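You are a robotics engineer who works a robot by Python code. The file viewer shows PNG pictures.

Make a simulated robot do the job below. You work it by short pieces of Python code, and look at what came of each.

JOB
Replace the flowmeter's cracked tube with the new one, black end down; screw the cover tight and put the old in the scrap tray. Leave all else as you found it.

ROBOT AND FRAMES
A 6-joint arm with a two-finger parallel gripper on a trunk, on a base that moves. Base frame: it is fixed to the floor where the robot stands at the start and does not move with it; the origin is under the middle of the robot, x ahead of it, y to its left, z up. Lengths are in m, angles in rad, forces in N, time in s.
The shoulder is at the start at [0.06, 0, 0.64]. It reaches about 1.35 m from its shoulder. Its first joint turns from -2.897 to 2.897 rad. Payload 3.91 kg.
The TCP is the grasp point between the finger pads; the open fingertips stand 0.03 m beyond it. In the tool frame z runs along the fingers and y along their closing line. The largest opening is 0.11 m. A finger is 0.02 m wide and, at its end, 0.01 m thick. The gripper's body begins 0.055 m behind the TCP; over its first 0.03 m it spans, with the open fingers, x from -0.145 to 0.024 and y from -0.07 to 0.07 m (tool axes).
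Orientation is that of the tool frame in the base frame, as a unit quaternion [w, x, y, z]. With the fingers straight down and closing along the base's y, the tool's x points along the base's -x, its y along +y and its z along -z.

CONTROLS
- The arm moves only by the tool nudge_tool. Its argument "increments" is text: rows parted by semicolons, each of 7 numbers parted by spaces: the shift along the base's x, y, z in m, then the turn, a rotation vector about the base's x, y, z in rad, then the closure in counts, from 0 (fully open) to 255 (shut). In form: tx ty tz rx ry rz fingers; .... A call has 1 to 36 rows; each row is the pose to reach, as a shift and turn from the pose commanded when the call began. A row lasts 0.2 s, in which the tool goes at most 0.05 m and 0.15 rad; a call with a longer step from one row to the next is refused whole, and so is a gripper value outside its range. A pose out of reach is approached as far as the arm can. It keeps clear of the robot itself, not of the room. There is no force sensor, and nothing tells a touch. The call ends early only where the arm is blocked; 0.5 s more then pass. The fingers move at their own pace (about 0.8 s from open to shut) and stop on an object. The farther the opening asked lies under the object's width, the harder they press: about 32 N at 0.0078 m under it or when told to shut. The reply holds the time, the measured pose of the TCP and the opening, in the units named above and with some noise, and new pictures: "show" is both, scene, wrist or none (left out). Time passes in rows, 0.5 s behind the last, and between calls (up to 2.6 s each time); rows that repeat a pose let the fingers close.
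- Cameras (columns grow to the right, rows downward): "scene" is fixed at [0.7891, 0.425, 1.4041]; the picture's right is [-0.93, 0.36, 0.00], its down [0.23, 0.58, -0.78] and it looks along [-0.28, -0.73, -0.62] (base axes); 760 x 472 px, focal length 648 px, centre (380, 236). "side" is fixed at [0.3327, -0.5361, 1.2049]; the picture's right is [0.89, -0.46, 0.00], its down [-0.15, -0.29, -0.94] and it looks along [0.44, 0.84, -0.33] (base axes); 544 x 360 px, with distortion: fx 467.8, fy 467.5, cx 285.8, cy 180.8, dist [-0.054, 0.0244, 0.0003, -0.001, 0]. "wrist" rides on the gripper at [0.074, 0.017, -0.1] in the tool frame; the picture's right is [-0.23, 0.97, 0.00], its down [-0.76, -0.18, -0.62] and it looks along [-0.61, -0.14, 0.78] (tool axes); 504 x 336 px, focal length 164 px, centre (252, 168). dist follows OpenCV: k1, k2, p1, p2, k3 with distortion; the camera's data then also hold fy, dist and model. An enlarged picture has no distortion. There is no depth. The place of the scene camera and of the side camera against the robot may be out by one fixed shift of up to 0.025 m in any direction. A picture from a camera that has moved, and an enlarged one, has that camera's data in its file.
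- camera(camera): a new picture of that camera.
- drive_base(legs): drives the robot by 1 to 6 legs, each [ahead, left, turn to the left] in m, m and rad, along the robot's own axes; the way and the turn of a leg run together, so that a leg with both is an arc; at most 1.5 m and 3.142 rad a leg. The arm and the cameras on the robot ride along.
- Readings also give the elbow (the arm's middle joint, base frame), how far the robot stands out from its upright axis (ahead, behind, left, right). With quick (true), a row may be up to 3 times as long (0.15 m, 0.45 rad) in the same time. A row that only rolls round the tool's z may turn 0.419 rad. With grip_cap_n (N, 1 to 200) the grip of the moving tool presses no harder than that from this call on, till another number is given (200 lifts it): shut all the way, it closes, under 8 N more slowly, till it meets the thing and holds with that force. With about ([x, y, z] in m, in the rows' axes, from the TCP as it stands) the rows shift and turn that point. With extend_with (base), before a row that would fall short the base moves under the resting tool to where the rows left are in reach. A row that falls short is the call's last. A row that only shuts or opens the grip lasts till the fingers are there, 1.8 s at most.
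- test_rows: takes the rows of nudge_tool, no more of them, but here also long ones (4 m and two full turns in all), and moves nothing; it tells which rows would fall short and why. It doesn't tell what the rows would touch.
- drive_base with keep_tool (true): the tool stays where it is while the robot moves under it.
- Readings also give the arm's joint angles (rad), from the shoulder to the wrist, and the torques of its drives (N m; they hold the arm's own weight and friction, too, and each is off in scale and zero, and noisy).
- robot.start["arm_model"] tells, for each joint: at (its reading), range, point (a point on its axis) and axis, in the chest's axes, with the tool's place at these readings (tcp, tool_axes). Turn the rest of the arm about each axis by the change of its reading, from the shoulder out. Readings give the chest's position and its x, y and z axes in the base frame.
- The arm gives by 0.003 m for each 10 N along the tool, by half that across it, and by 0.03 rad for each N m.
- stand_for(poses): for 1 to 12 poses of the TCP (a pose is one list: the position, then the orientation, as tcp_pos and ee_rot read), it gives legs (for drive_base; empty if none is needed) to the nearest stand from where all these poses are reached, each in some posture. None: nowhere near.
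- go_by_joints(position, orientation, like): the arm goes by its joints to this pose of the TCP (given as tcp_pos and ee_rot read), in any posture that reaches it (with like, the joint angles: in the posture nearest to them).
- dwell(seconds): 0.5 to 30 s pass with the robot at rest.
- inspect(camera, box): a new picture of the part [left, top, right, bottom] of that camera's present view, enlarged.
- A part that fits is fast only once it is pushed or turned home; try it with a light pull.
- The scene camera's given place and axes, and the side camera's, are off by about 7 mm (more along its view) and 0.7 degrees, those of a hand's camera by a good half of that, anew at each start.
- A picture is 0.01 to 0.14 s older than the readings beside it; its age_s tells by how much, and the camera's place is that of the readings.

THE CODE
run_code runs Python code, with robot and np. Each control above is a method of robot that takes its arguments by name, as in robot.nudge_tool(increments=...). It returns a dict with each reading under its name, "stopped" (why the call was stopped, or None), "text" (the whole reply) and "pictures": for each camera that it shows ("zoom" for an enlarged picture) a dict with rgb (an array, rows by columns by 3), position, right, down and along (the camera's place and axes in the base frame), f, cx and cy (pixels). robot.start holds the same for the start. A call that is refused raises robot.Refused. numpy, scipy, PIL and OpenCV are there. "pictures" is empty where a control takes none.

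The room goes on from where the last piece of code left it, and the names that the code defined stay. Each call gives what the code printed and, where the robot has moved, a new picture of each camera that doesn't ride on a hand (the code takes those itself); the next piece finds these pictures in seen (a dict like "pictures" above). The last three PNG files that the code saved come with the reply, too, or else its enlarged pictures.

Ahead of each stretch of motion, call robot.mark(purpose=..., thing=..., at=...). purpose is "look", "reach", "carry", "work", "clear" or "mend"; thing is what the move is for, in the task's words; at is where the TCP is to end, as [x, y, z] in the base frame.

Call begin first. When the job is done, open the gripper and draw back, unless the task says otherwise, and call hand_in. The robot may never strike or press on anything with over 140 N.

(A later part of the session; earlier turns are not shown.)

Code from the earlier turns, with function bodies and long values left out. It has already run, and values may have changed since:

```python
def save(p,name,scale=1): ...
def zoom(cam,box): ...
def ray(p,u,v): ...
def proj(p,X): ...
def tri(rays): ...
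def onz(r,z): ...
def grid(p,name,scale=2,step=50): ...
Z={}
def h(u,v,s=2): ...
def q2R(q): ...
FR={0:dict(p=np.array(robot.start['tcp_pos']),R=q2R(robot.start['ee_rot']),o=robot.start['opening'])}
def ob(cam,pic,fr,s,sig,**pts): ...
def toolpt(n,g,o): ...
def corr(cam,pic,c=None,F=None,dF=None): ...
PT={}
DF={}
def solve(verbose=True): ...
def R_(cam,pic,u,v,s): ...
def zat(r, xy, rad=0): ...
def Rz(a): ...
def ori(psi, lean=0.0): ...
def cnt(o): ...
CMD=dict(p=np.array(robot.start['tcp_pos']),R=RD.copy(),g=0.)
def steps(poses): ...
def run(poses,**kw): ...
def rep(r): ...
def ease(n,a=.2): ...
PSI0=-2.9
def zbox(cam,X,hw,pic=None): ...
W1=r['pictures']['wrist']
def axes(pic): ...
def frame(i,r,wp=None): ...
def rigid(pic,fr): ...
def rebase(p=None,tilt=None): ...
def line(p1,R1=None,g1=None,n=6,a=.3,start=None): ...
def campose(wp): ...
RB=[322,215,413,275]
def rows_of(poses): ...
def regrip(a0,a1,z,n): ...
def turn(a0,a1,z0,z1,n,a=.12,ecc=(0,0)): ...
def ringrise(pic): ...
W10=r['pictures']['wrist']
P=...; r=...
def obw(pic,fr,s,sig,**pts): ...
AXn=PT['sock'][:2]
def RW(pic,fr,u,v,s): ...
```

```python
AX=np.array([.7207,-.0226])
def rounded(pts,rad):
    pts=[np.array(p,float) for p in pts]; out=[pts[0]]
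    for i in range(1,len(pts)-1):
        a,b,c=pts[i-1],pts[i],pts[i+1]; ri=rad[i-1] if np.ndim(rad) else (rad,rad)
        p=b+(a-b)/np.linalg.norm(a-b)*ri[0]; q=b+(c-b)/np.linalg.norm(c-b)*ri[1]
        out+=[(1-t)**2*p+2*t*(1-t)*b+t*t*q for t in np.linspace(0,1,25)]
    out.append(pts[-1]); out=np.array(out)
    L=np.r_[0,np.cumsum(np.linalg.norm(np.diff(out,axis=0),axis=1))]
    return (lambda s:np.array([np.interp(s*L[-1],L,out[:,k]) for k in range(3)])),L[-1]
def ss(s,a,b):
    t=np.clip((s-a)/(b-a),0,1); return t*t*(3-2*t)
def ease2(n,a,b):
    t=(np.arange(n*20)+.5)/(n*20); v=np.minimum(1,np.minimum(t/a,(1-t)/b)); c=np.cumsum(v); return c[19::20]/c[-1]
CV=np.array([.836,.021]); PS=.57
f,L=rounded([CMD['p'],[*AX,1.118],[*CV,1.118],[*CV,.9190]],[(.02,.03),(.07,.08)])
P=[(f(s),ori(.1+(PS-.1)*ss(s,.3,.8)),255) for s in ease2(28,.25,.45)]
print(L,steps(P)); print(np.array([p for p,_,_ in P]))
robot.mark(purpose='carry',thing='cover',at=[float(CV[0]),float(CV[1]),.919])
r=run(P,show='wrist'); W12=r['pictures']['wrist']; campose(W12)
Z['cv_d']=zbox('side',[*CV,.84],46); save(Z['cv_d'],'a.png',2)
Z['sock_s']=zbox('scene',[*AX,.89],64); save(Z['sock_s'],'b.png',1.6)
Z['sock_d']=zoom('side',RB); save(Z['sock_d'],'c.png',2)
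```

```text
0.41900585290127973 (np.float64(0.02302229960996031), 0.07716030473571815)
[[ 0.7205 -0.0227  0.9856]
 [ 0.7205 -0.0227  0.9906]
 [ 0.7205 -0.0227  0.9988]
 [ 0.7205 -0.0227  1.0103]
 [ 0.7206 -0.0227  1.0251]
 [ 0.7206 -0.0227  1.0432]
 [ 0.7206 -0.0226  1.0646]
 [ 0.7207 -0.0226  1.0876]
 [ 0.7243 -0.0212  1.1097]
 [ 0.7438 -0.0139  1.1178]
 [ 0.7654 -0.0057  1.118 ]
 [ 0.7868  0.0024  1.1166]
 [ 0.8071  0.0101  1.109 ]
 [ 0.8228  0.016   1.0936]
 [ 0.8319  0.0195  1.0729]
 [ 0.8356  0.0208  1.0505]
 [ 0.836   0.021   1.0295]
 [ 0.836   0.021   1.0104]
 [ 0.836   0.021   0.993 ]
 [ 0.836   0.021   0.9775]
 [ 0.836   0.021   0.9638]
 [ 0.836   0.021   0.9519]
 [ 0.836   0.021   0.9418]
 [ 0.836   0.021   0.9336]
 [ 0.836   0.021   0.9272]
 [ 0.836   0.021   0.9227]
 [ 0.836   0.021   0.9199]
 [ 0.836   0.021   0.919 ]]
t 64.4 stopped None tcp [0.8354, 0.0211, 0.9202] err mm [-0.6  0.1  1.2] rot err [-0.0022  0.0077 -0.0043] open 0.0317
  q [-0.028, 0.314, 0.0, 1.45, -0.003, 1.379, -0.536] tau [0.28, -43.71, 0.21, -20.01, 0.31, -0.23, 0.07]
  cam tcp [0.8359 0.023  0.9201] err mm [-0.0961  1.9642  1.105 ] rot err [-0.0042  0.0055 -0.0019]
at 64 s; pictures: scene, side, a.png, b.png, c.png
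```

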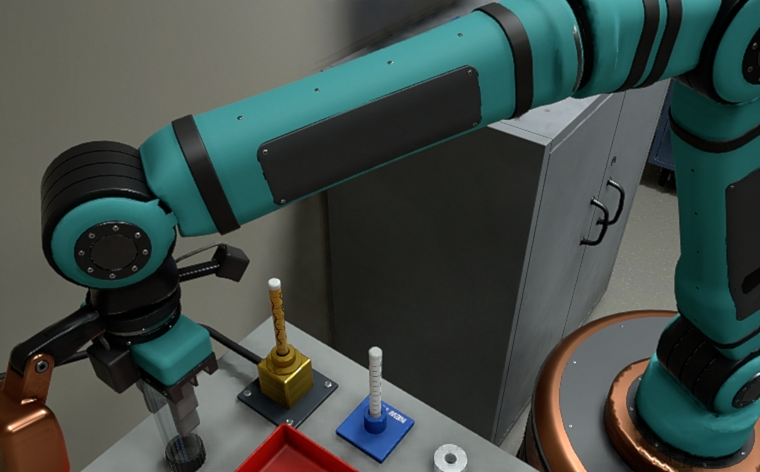

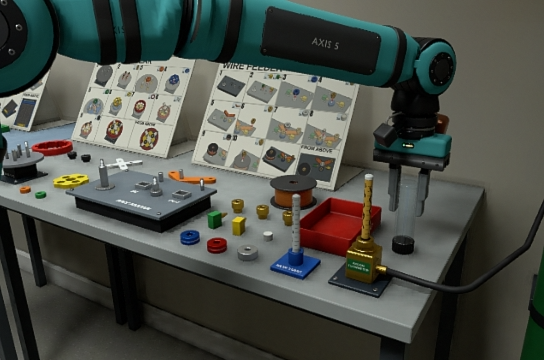

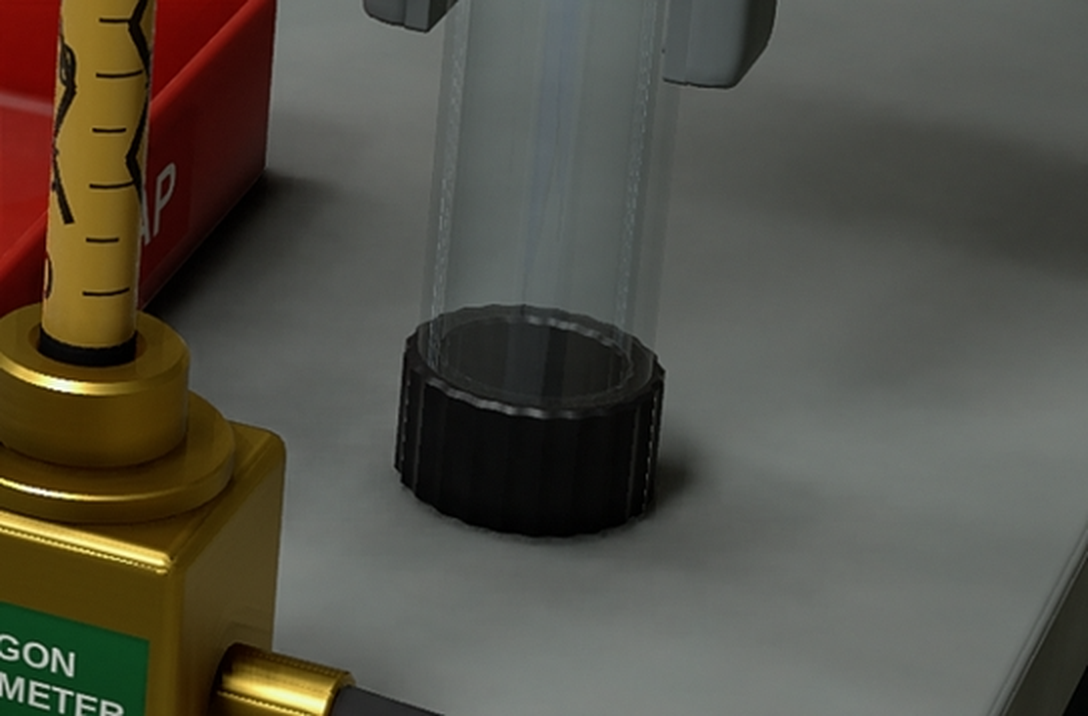

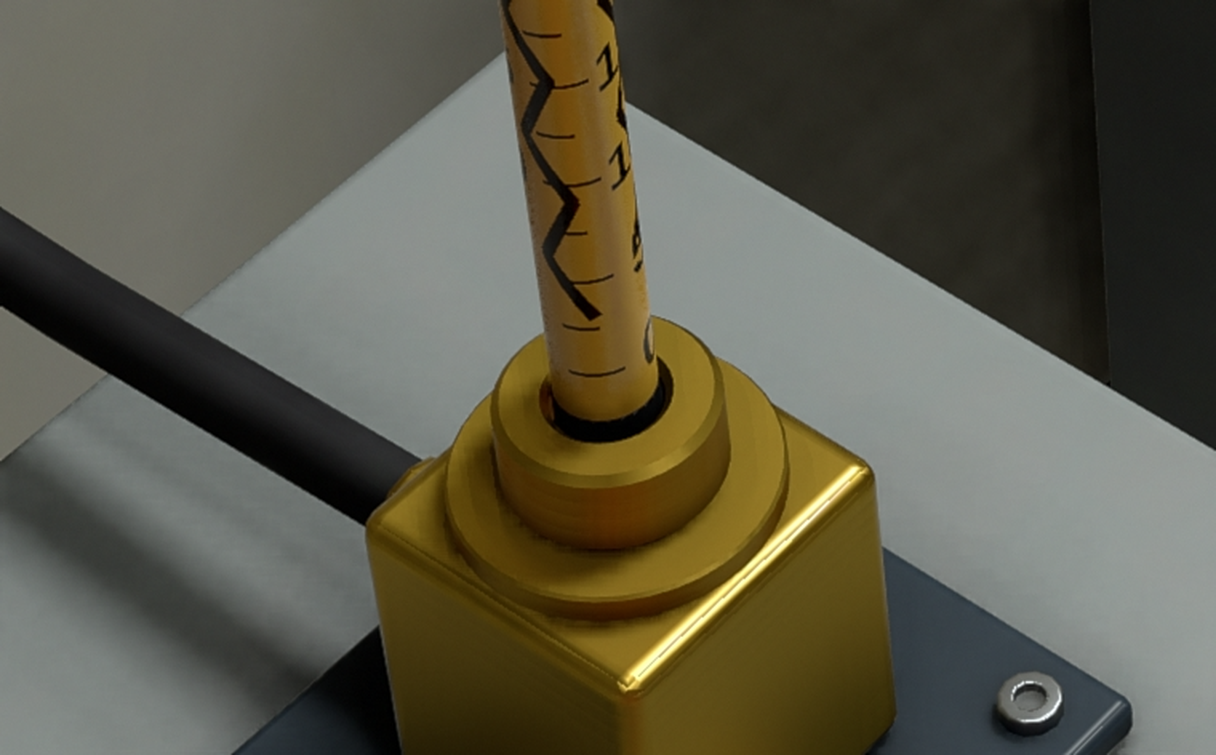

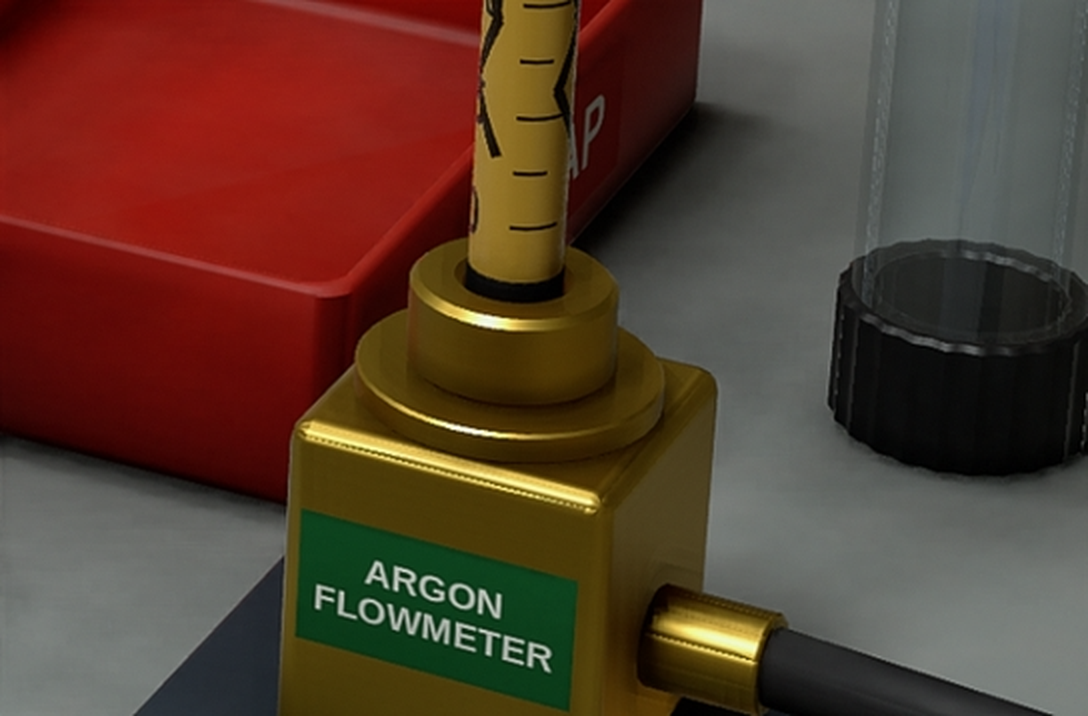

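```python
Z['cv_s']=zbox('scene',[*CV,.84],64); save(Z['cv_s'],'a.png',1.6)
print('ring foot z',zat(R_('side',Z['cv_d'],535,536,2),CV+[0,.0005],.0185),'ring top',zat(R_('side',Z['cv_d'],533,362,2),CV+[0,.0005]))
print('socket side',zat(R_('side',Z['sock_d'],514,283,2),AX),zat(R_('side',Z['sock_d'],410,285,2),AX),zat(R_('side',Z['sock_d'],619,290,2),AX))
print('bore scene',zat(R_('scene',Z['sock_s'],540,398,1.6),AX),zat(R_('scene',Z['sock_s'],674,385,1.6),AX))
def boxpts(x,y,z,d=.006):
    g=[np.linspace(a,b,max(2,int(abs(b-a)/d)+1)) for a,b in (x,y,z)]
    X=np.stack(np.meshgrid(*g,indexing='ij'),-1); m=np.ones(X.shape[:3],bool); m[1:-1,1:-1,1:-1]=False
    return X[m]
BODY=dict(rail=boxpts((-.025,.025),(-.058,.058),(-.1,-.055)),blk=boxpts((-.055,-.024),(-.022,.022),(-.105,-.055)),
 cop=boxpts((-.148,-.09),(-.042,.042),(-.14,-.05)),cam=boxpts((.065,.108),(-.003,.043),(-.137,-.088)),
 fl=boxpts((-.05,.05),(-.06,.06),(-.26,-.1),.01))
def hand(o):
    H=dict(BODY); H['fing']=np.vstack([boxpts((-.01,.01),(s*o/2,s*(o/2+.011)),(0,.03),.004) for s in(1,-1)]+[boxpts((-.012,.012),(s*o/2,s*(o/2+.018)),(-.055,.005),.004) for s in(1,-1)])
    return H
U=np.array([np.cos(.585),np.sin(.585)]); V=np.array([-U[1],U[0]]); TC=np.array([.7745,.1253])
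def dcyl(X,c,r,z0,z1):
    a=np.linalg.norm(X[:,:2]-c,axis=1)-r; b=np.maximum(X[:,2]-z1,z0-X[:,2])
    return (np.hypot(np.maximum(a,0),np.maximum(b,0))+np.minimum(np.maximum(a,b),0)).min()
def dtray(X):
    u=np.abs((X[:,:2]-TC)@U)-.076; v=np.abs((X[:,:2]-TC)@V)-.052
    d2=np.abs(np.hypot(np.maximum(u,0),np.maximum(v,0))+np.minimum(np.maximum(u,v),0))-.003
    return np.hypot(np.maximum(d2,0),np.maximum(X[:,2]-.856,0)).min()
def dtable(X):
    q=X[:,:2]-[.7068,-.1482]; return np.sqrt(np.maximum(-q@U,0)**2+np.maximum(-q@V,0)**2+np.maximum(X[:,2]-.8225,0)**2).min()
NW=np.array([.6476,.0557])
OBST=dict(old=lambda X:dcyl(X,AX,.006,.88,.985),meter=lambda X:dcyl(X,AX,.03,.82,.888),new=lambda X:dcyl(X,NW,.006,.82,.941),hold=lambda X:dcyl(X,NW,.04,.82,.85),
 cover=lambda X:dcyl(X,CV,.017,.82,.939),spool=lambda X:dcyl(X,np.array([.773,.297]),.048,.82,.87),card=lambda X:dcyl(X,np.array([.89,.33]),.03,.82,1.1),tray=dtray,table=dtable)
def clear(P,skip=(),extra=None,lim=.04):
    best={}
    for i,(p,R,g) in enumerate(P):
        H=hand(max(.11*(1-g/255),.012)); 
        if extra is not None: H['held']=extra
        for hn,X in H.items():
            Xw=X@R.T+p
            for on,fn in OBST.items():
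                if on in skip: continue
                d=fn(Xw)
                if d<best.get((hn,on),(lim,))[0]: best[(hn,on)]=(round(float(d),4),i)
    print(sorted(best.items(),key=lambda t:t[1]))
LG=1.2; GP=np.array([0,0,.02])
g_open=cnt(.056)
Rg=ori(PS,LG); G0p=np.array([*AX,.957])
st=CMD['p']+CMD['R']@GP
f,L=rounded([st,[*CV,1.05],[*AX,1.05],G0p],[(.085,.06),(.05,.055)])
P=[(CMD['p'],CMD['R'],g_open)]
for s in ease2(24,.2,.3):
    R=ori(PS,LG*np.clip((s-.2)/.75,0,1)); P.append((f(s)-R@GP,R,g_open+(cnt(.036)-g_open)*ss(s,.4,.9)))
print(steps(P)); clear(P); print(robot.test_rows(increments=rows_of(P))['text'])
Pg=P
```

```text
ring foot z (0.82, 0.0027) ring top (0.8383, 0.0001)
socket side (0.8865, -0.0) (0.8852, -0.0127) (0.8868, 0.0127)
bore scene (0.8883, -0.0073) (0.887, 0.0073)
(np.float64(0.019398536777310314), 0.08888888888888902)
[(('fing', 'cover'), (0.011, 0)), (('fing', 'old'), (0.012, 19)), (('cam', 'old'), (0.023, 0)), (('rail', 'cover'), (0.035, 0)), (('blk', 'cover'), (0.0357, 0))]
every row is in reach
at 64 s; pictures: scene, side, a.png
```

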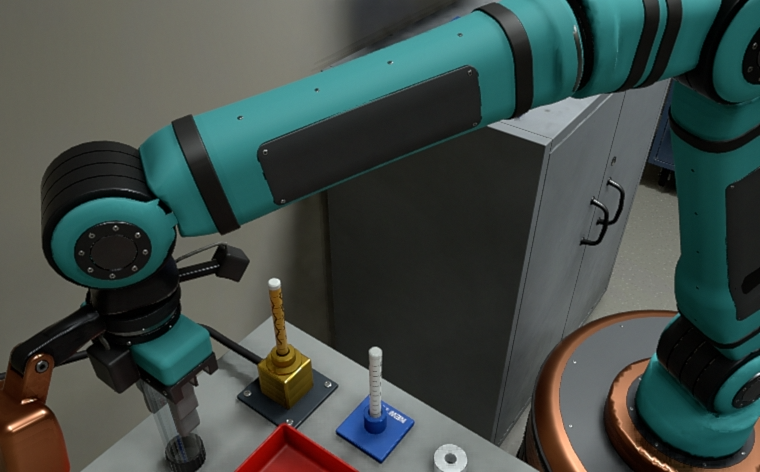

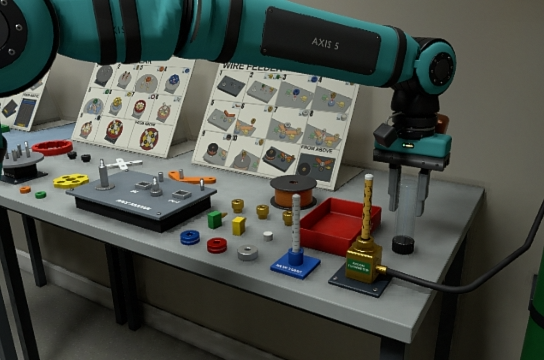

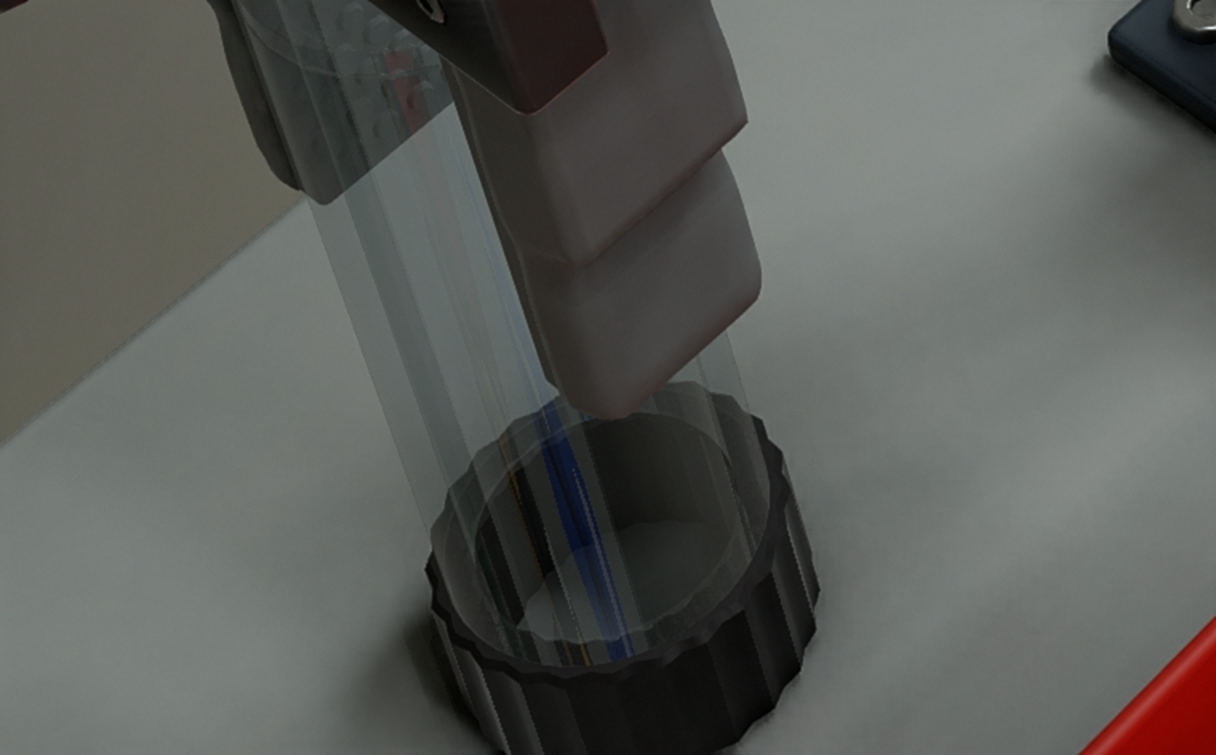

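```python
robot.mark(purpose='clear',thing='cover',at=[float(x) for x in CMD['p']])
r=run(Pg[:1])
robot.mark(purpose='reach',thing='old cracked tube',at=[float(x) for x in Pg[-1][0]])
r=run(Pg[1:],show='wrist'); W13=r['pictures']['wrist']; campose(W13); frame(5,r,W13)
Z['g_s']=zbox('scene',[*AX,.95],110); save(Z['g_s'],'a.png',1.6)
Z['g_d']=zbox('side',[*AX,.94],100); save(Z['g_d'],'b.png',2)
Z['g_w']=zoom('wrist',[180,80,330,200]); save(Z['g_w'],'c.png',2)
```

```text
t 65.0 stopped None tcp [0.8358, 0.0202, 0.9192] err mm [-0.2 -0.8  0.2] rot err [-0.0036  0.0052  0.0039] open 0.0557
  q [-0.028, 0.314, 0.0, 1.454, -0.003, 1.377, -0.546] tau [1.23, -44.99, 0.18, -21.51, 0.31, -0.09, 0.03]
t 70.2 stopped None tcp [0.7051, -0.0328, 0.9627] err mm [ 0.0937 -0.1408 -1.5472] rot err [-0.0002  0.006   0.006 ] open 0.0359
  q [0.276, -0.099, 0.0, 2.115, 1.477, 0.778, -1.833] tau [0.63, -18.84, 0.19, -20.77, 1.09, 0.18, 0.04]
  cam tcp [ 0.7038 -0.033   0.9642] err mm [-1.1571 -0.3502 -0.0599] rot err [-0.0033  0.0052  0.0043]
tcp by reading [ 0.7051 -0.0328  0.9627] by camera [ 0.7038 -0.033   0.9642]
at 70 s; pictures: scene, side, a.png, b.png, c.png
```

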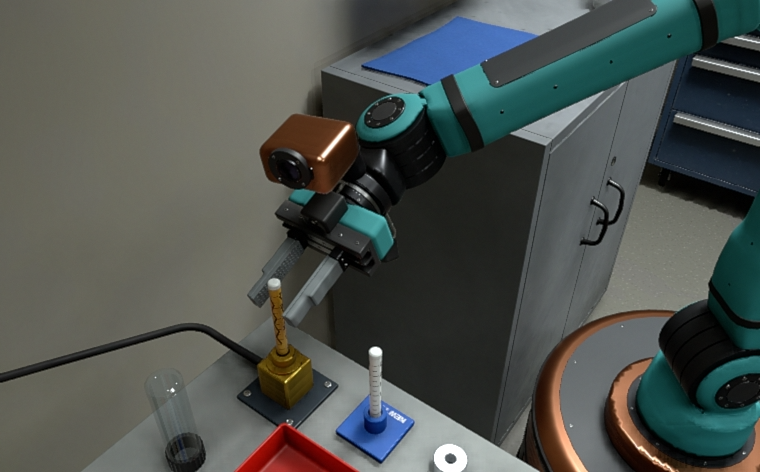

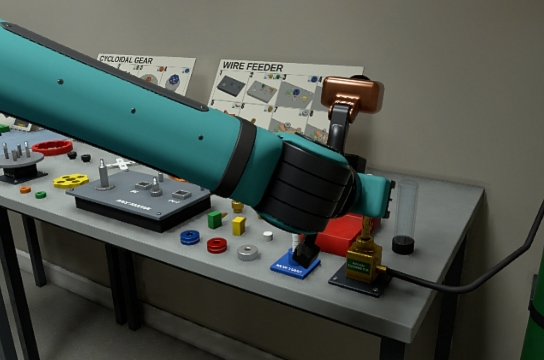

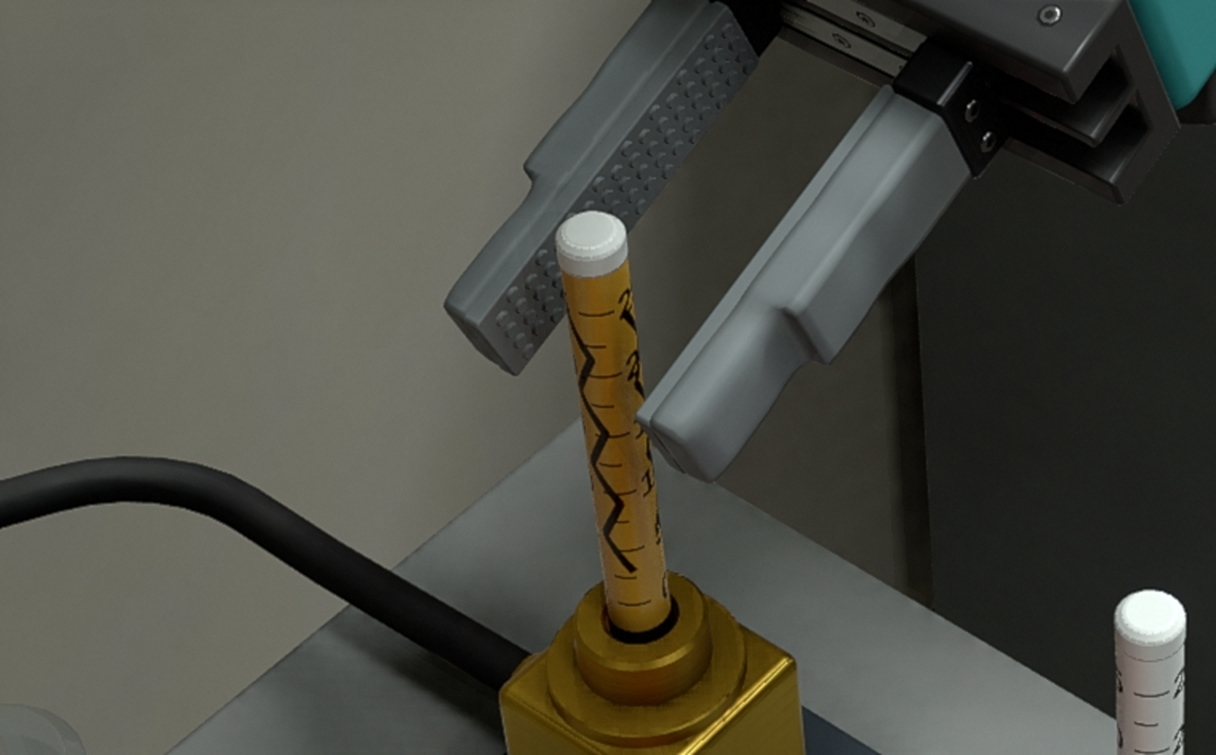

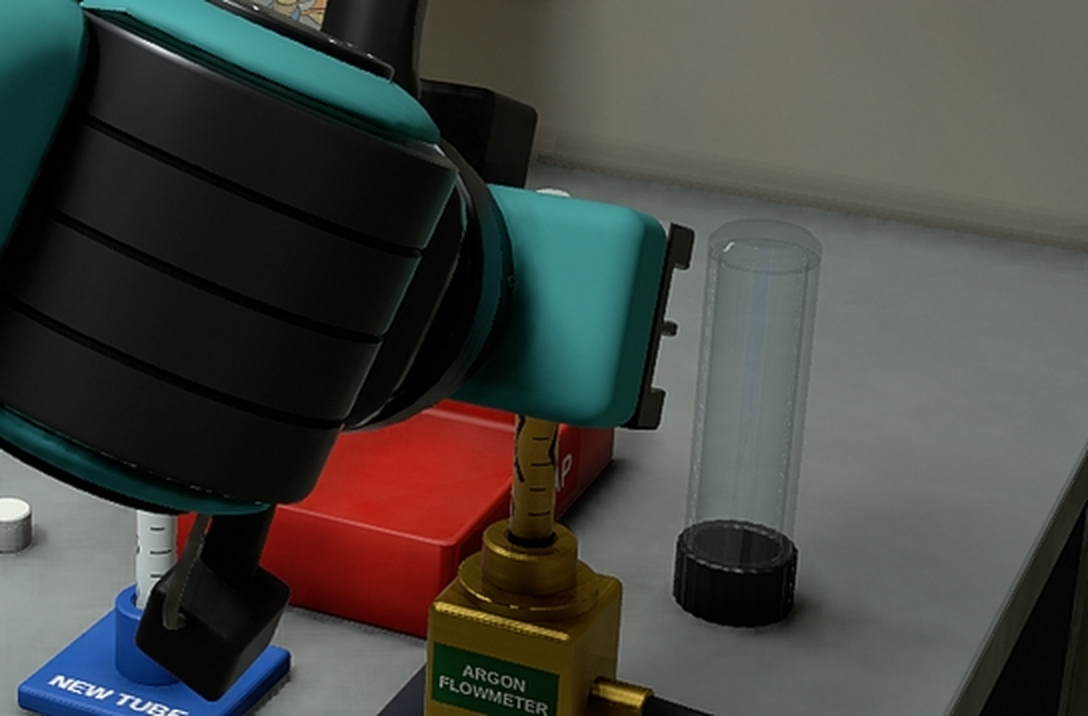

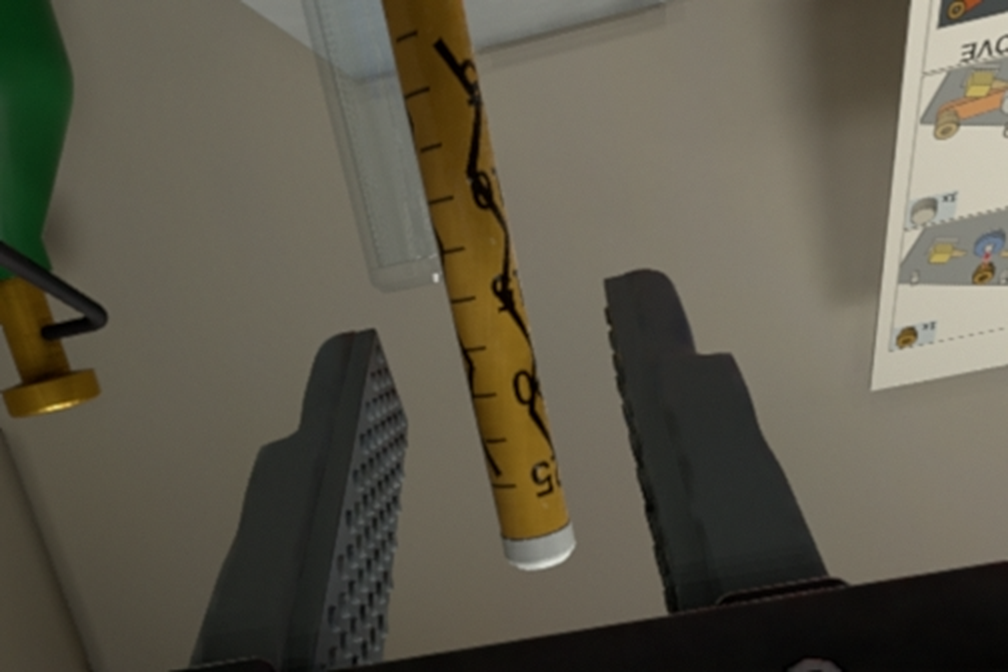

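```python
r=run([(CMD['p'],CMD['R'],255)],grip_cap_n=15)
robot.mark(purpose='carry',thing='old cracked tube',at=[.796,.14,.858])
if .008<r['opening']<.014:
    r=run(line(CMD['p']+[0,0,.04],n=7,a=.4),show='wrist'); W14=r['pictures']['wrist']; campose(W14); frame(6,r,W14)
Z['h_s']=zbox('scene',[*AX,.95],110); save(Z['h_s'],'a.png',2)
Z['h_d']=zoom('side',RB); save(Z['h_d'],'b.png',2)
save(W14,'c.png',2)
```

```text
t 72.0 stopped None tcp [0.7048, -0.0327, 0.9645] err mm [-0.2063 -0.0408  0.2528] rot err [-0.001   0.0069  0.0029] open 0.0107
  q [0.276, -0.099, 0.0, 2.114, 1.475, 0.778, -1.831] tau [0.67, -19.66, 0.45, -21.09, 1.11, 0.2, 0.0]
t 73.7 stopped None tcp [0.7064, -0.0319, 1.0046] err mm [1.3937 0.7592 0.3528] rot err [-0.001   0.0069  0.0029] open 0.0107
  q [0.274, -0.12, 0.0, 2.058, 1.398, 0.787, -1.721] tau [0.51, -19.02, 0.41, -21.84, 1.07, 0.11, 0.1]
  cam tcp [ 0.7057 -0.0326  1.0041] err mm [ 0.7174  0.0831 -0.1853] rot err [-0.005   0.0055  0.005 ]
tcp by reading [ 0.7064 -0.0319  1.0046] by camera [ 0.7057 -0.0326  1.0041]
at 74 s; pictures: scene, side, a.png, b.png, c.png
```

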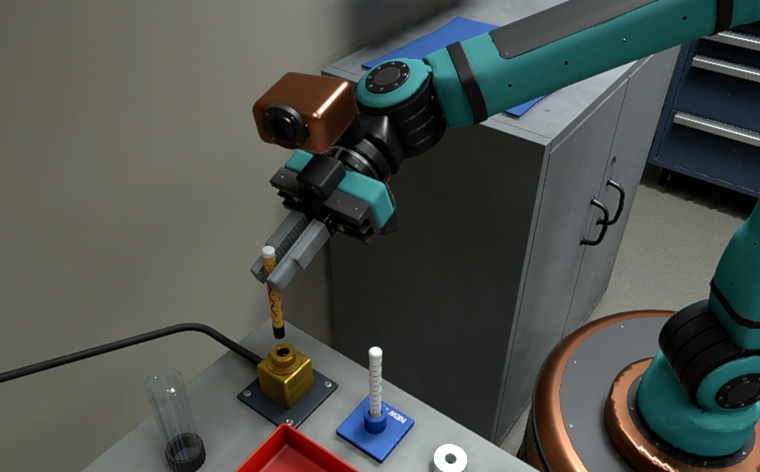

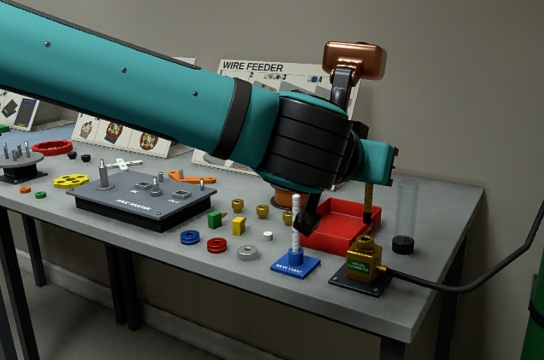

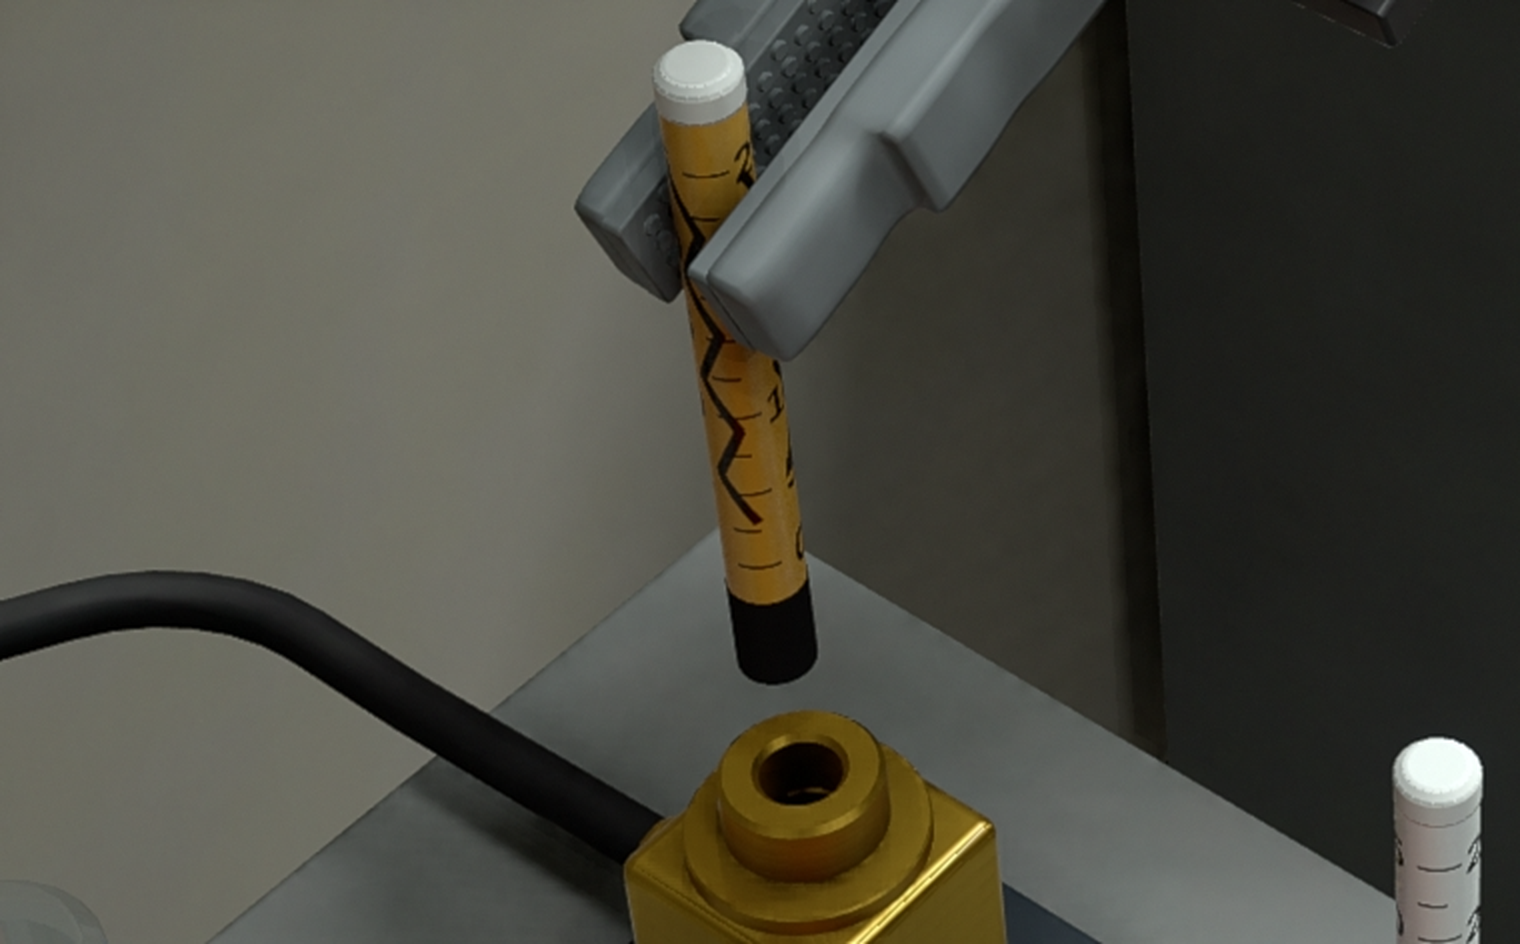

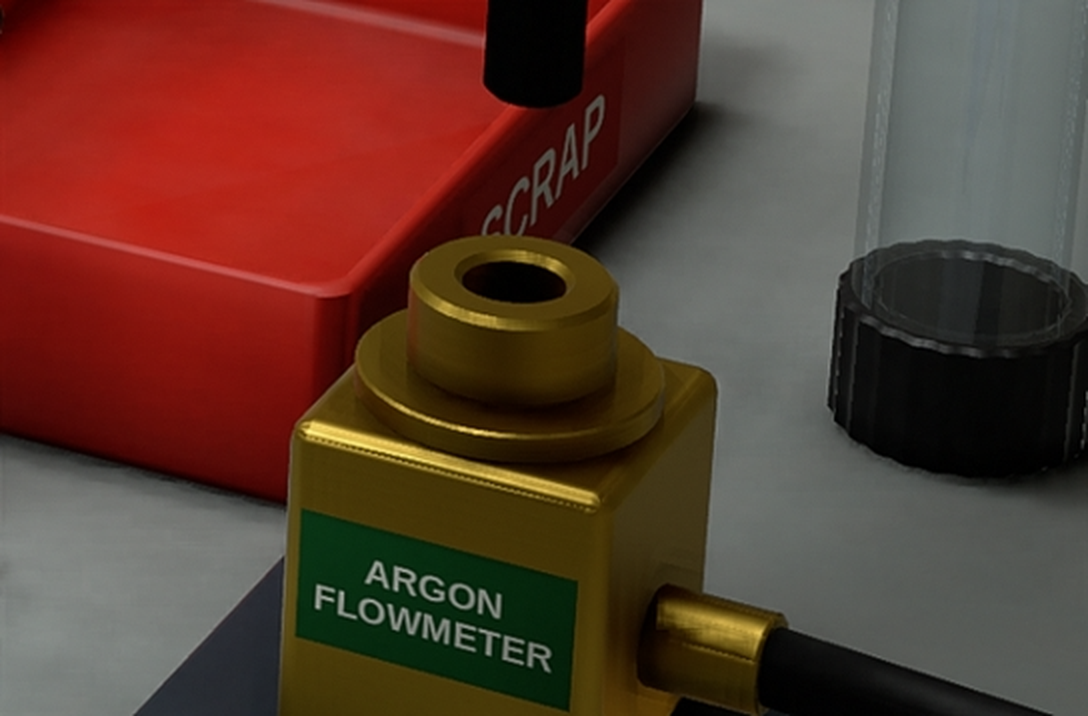

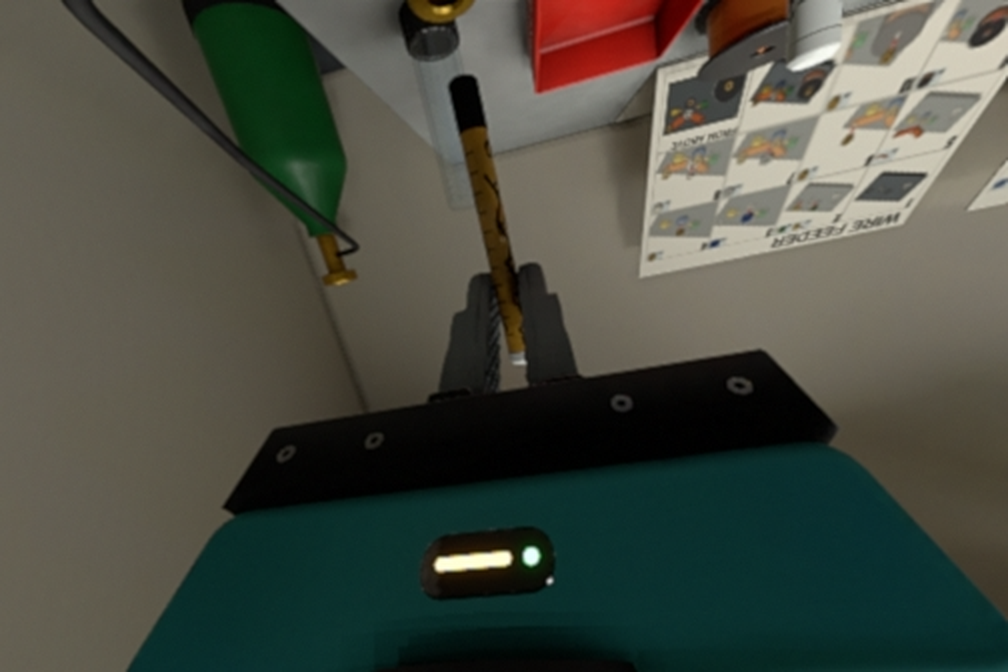

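```python
bot=tri([R_('side',Z['h_d'],533,88,2),R_('scene',Z['h_s'],777,654,2)]); print('bottom',bot)
top=zat(R_('scene',Z['h_s'],699,63,2),bot[0][:2]); print('top',top)
print('socket',tri([R_('side',Z['h_d'],514,276,2),R_('scene',Z['h_s'],801,768,2)]))
print('bore',zat(R_('side',Z['h_d'],462,283,2),AX),zat(R_('side',Z['h_d'],565,283,2),AX),'chamfer',zat(R_('side',Z['h_d'],455,275,2),AX),zat(R_('side',Z['h_d'],574,278,2),AX),'tube',zat(R_('side',Z['h_d'],484,60,2),AX),zat(R_('side',Z['h_d'],584,60,2),AX))
# the tube in the tool frame
ax_t=CMD['R'].T@np.array([0,0,-1.]); 
held=np.array([GP+ax_t*t+.006*(np.cos(a)*np.array([0,1,0])+np.sin(a)*np.cross(ax_t,[0,1,0])) for t in np.linspace(-.028,.086,20) for a in np.linspace(0,2*np.pi,8,endpoint=False)])
LL=-.25; Rl=ori(.585,LL); print('tube dir',Rl@ax_t)
GL=np.array([*(TC+U*.027),.8385])
st=CMD['p']+CMD['R']@GP
f,L=rounded([st,[*GL[:2],1.0],GL],[(.09,.1)])
P=[]
for s in ease2(26,.15,.4):
    R=ori(PS+(.585-PS)*s,LG+(LL-LG)*np.clip(s/.8,0,1)); P.append((f(s)-R@GP,R,255))
print(steps(P)); clear(P,skip=('old',),extra=held); print(robot.test_rows(increments=rows_of(P))['text'])
Xw=held@P[-1][1].T+P[-1][0]; print('tube low',Xw[:,2].min(),'finger low',(hand(.012)['fing']@P[-1][1].T+P[-1][0])[:,2].min(),P[-1][0])
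Pl=P
```

```text
bottom (array([ 0.7218, -0.0227,  0.9127]), [0.0001160057971586762, 0.00011600579715881572])
top (1.0254, -0.0)
socket (array([ 0.7206, -0.0226,  0.8875]), [1.6048337080967995e-06, 1.60483370762626e-06])
bore (0.8859, -0.0064) (0.8871, 0.0062) chamfer (0.887, -0.0073) (0.8879, 0.0072) tube (0.9162, -0.0053) (0.9172, 0.0067)
tube dir [-0.8276 -0.5482 -0.1205]
(np.float64(0.017511697509687806), 0.09615713634351067)
[(('held', 'table'), (0.0, 25)), (('fing', 'table'), (0.0038, 25)), (('held', 'tray'), (0.0139, 20)), (('held', 'meter'), (0.0229, 1)), (('fing', 'tray'), (0.025, 25)), (('cop', 'card'), (0.0349, 25))]
every row is in reach
tube low 0.822180483888181 finger low 0.8263368361903484 [0.8011 0.1429 0.8579]
at 74 s; pictures: scene, side
```

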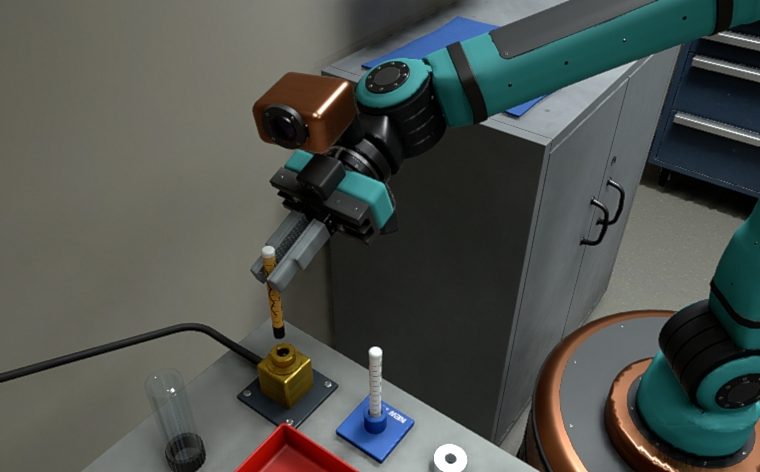

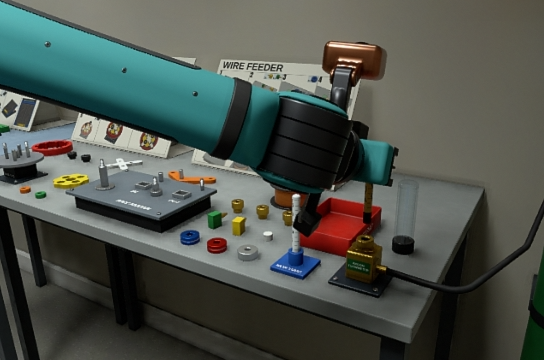

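```python
r=run(Pl,show='wrist'); W15=r['pictures']['wrist']; campose(W15); frame(7,r,W15)
Z['l_d']=zbox('side',[*TC,.86],80); save(Z['l_d'],'b.png',2.5)
save(W15,'c.png',2)
```

```text
t 79.1 stopped None tcp [0.8007, 0.1433, 0.8579] err mm [-0.4355  0.3583  0.0218] rot err [-0.0037  0.0067  0.0042] open 0.0107
  q [-0.216, 0.377, 0.0, 1.485, -0.091, 1.517, -0.354] tau [0.75, -46.23, 0.5, -19.75, 0.11, 0.03, 0.08]
  cam tcp [0.8014 0.1447 0.859 ] err mm [0.2516 1.7491 1.1008] rot err [-0.0032  0.0068  0.0037]
tcp by reading [0.8007 0.1433 0.8579] by camera [0.8014 0.1447 0.859 ]
at 79 s; pictures: scene, side, b.png, c.png
```

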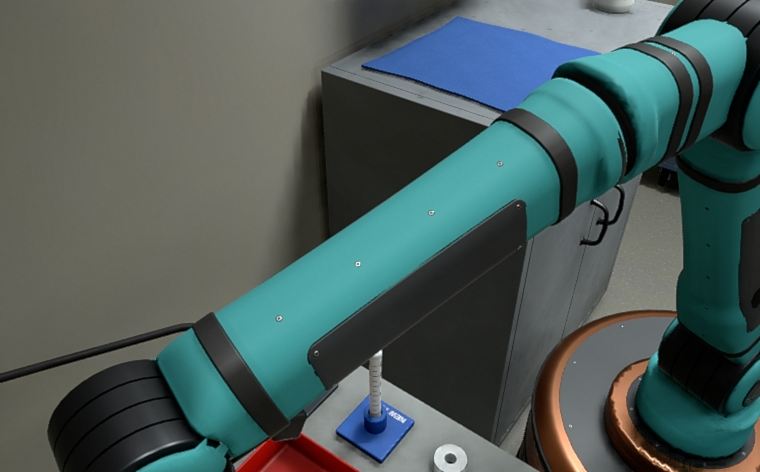

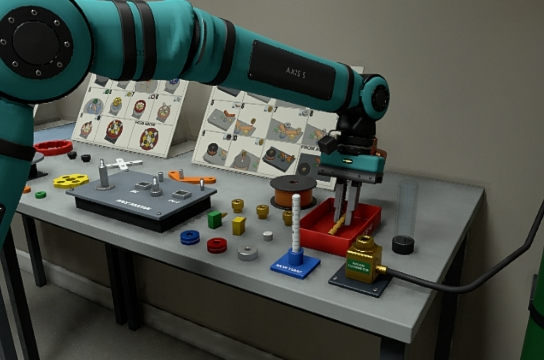

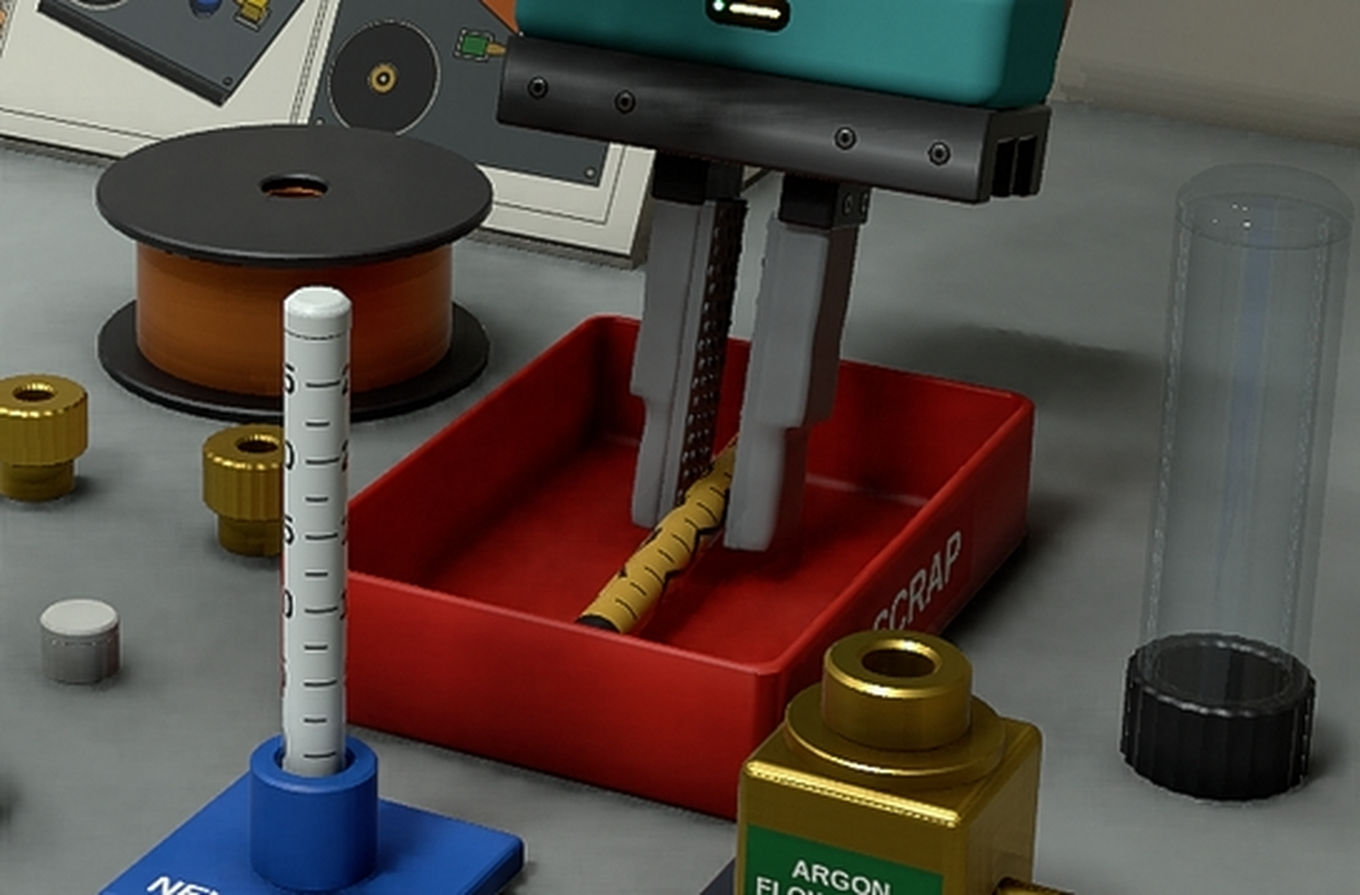

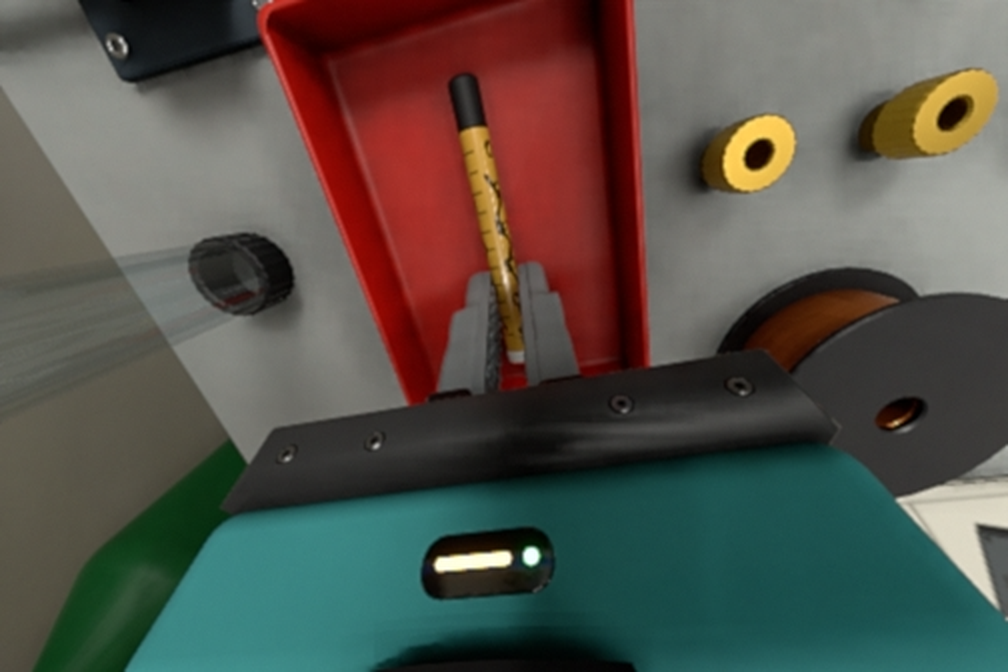

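```python
g=cnt(.036); PN=.5; ZN=.936
f,L=rounded([CMD['p'],[*CMD['p'][:2],1.025],[*NW,1.025],[*NW,ZN]],[(.11,.08),(.05,.045)])
P=[(f(s),ori(.585+(PN-.585)*ss(s,.2,.7),LL*(1-ss(s,.1,.65))),g) for s in ease2(22,.2,.35)]
print(steps(P)); clear(P,skip=('old',))
robot.mark(purpose='clear',thing='old cracked tube',at=[float(x) for x in CMD['p']])
r=run([(CMD['p'],CMD['R'],g)])
robot.mark(purpose='reach',thing='new tube',at=[float(NW[0]),float(NW[1]),ZN])
r=run(P,show='wrist'); W16=r['pictures']['wrist']; campose(W16); frame(8,r,W16)
Z['n_s']=zbox('scene',[*NW,.93],110); save(Z['n_s'],'a.png',2)
Z['n_d']=zbox('side',[*NW,.91],100); save(Z['n_d'],'b.png',2.5)
Z['n_w']=zoom('wrist',[180,80,330,200]); save(Z['n_w'],'c.png',2.5)
```

```text
(np.float64(0.023810642110595054), 0.044958085347516386)
[(('fing', 'table'), (0.0065, 0)), (('fing', 'new'), (0.012, 21)), (('fing', 'tray'), (0.013, 0)), (('cop', 'card'), (0.0349, 4))]
t 80.6 stopped None tcp [0.8025, 0.143, 0.8583] err mm [1.3645 0.0583 0.4218] rot err [-0.0043  0.0086  0.0041] open 0.0362
  q [-0.216, 0.379, 0.0, 1.485, -0.093, 1.517, -0.356] tau [1.16, -48.05, 0.31, -20.7, 0.17, 0.19, 0.0]
t 85.2 stopped None tcp [0.6482, 0.0539, 0.938] err mm [ 0.6 -1.8  2. ] rot err [-0.0005  0.0102  0.0011] open 0.0362
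  q [-0.093, 0.0, 0.0, 1.815, -0.002, 1.332, -0.408] tau [0.6, -25.55, 0.39, -21.07, 0.28, -0.23, 0.05]
  cam tcp [0.6471 0.0551 0.939 ] err mm [-0.4737 -0.5699  2.9699] rot err [-0.0024  0.008   0.0042]
tcp by reading [0.6482 0.0539 0.938 ] by camera [0.6471 0.0551 0.939 ]
at 85 s; pictures: scene, side, a.png, b.png, c.png
```

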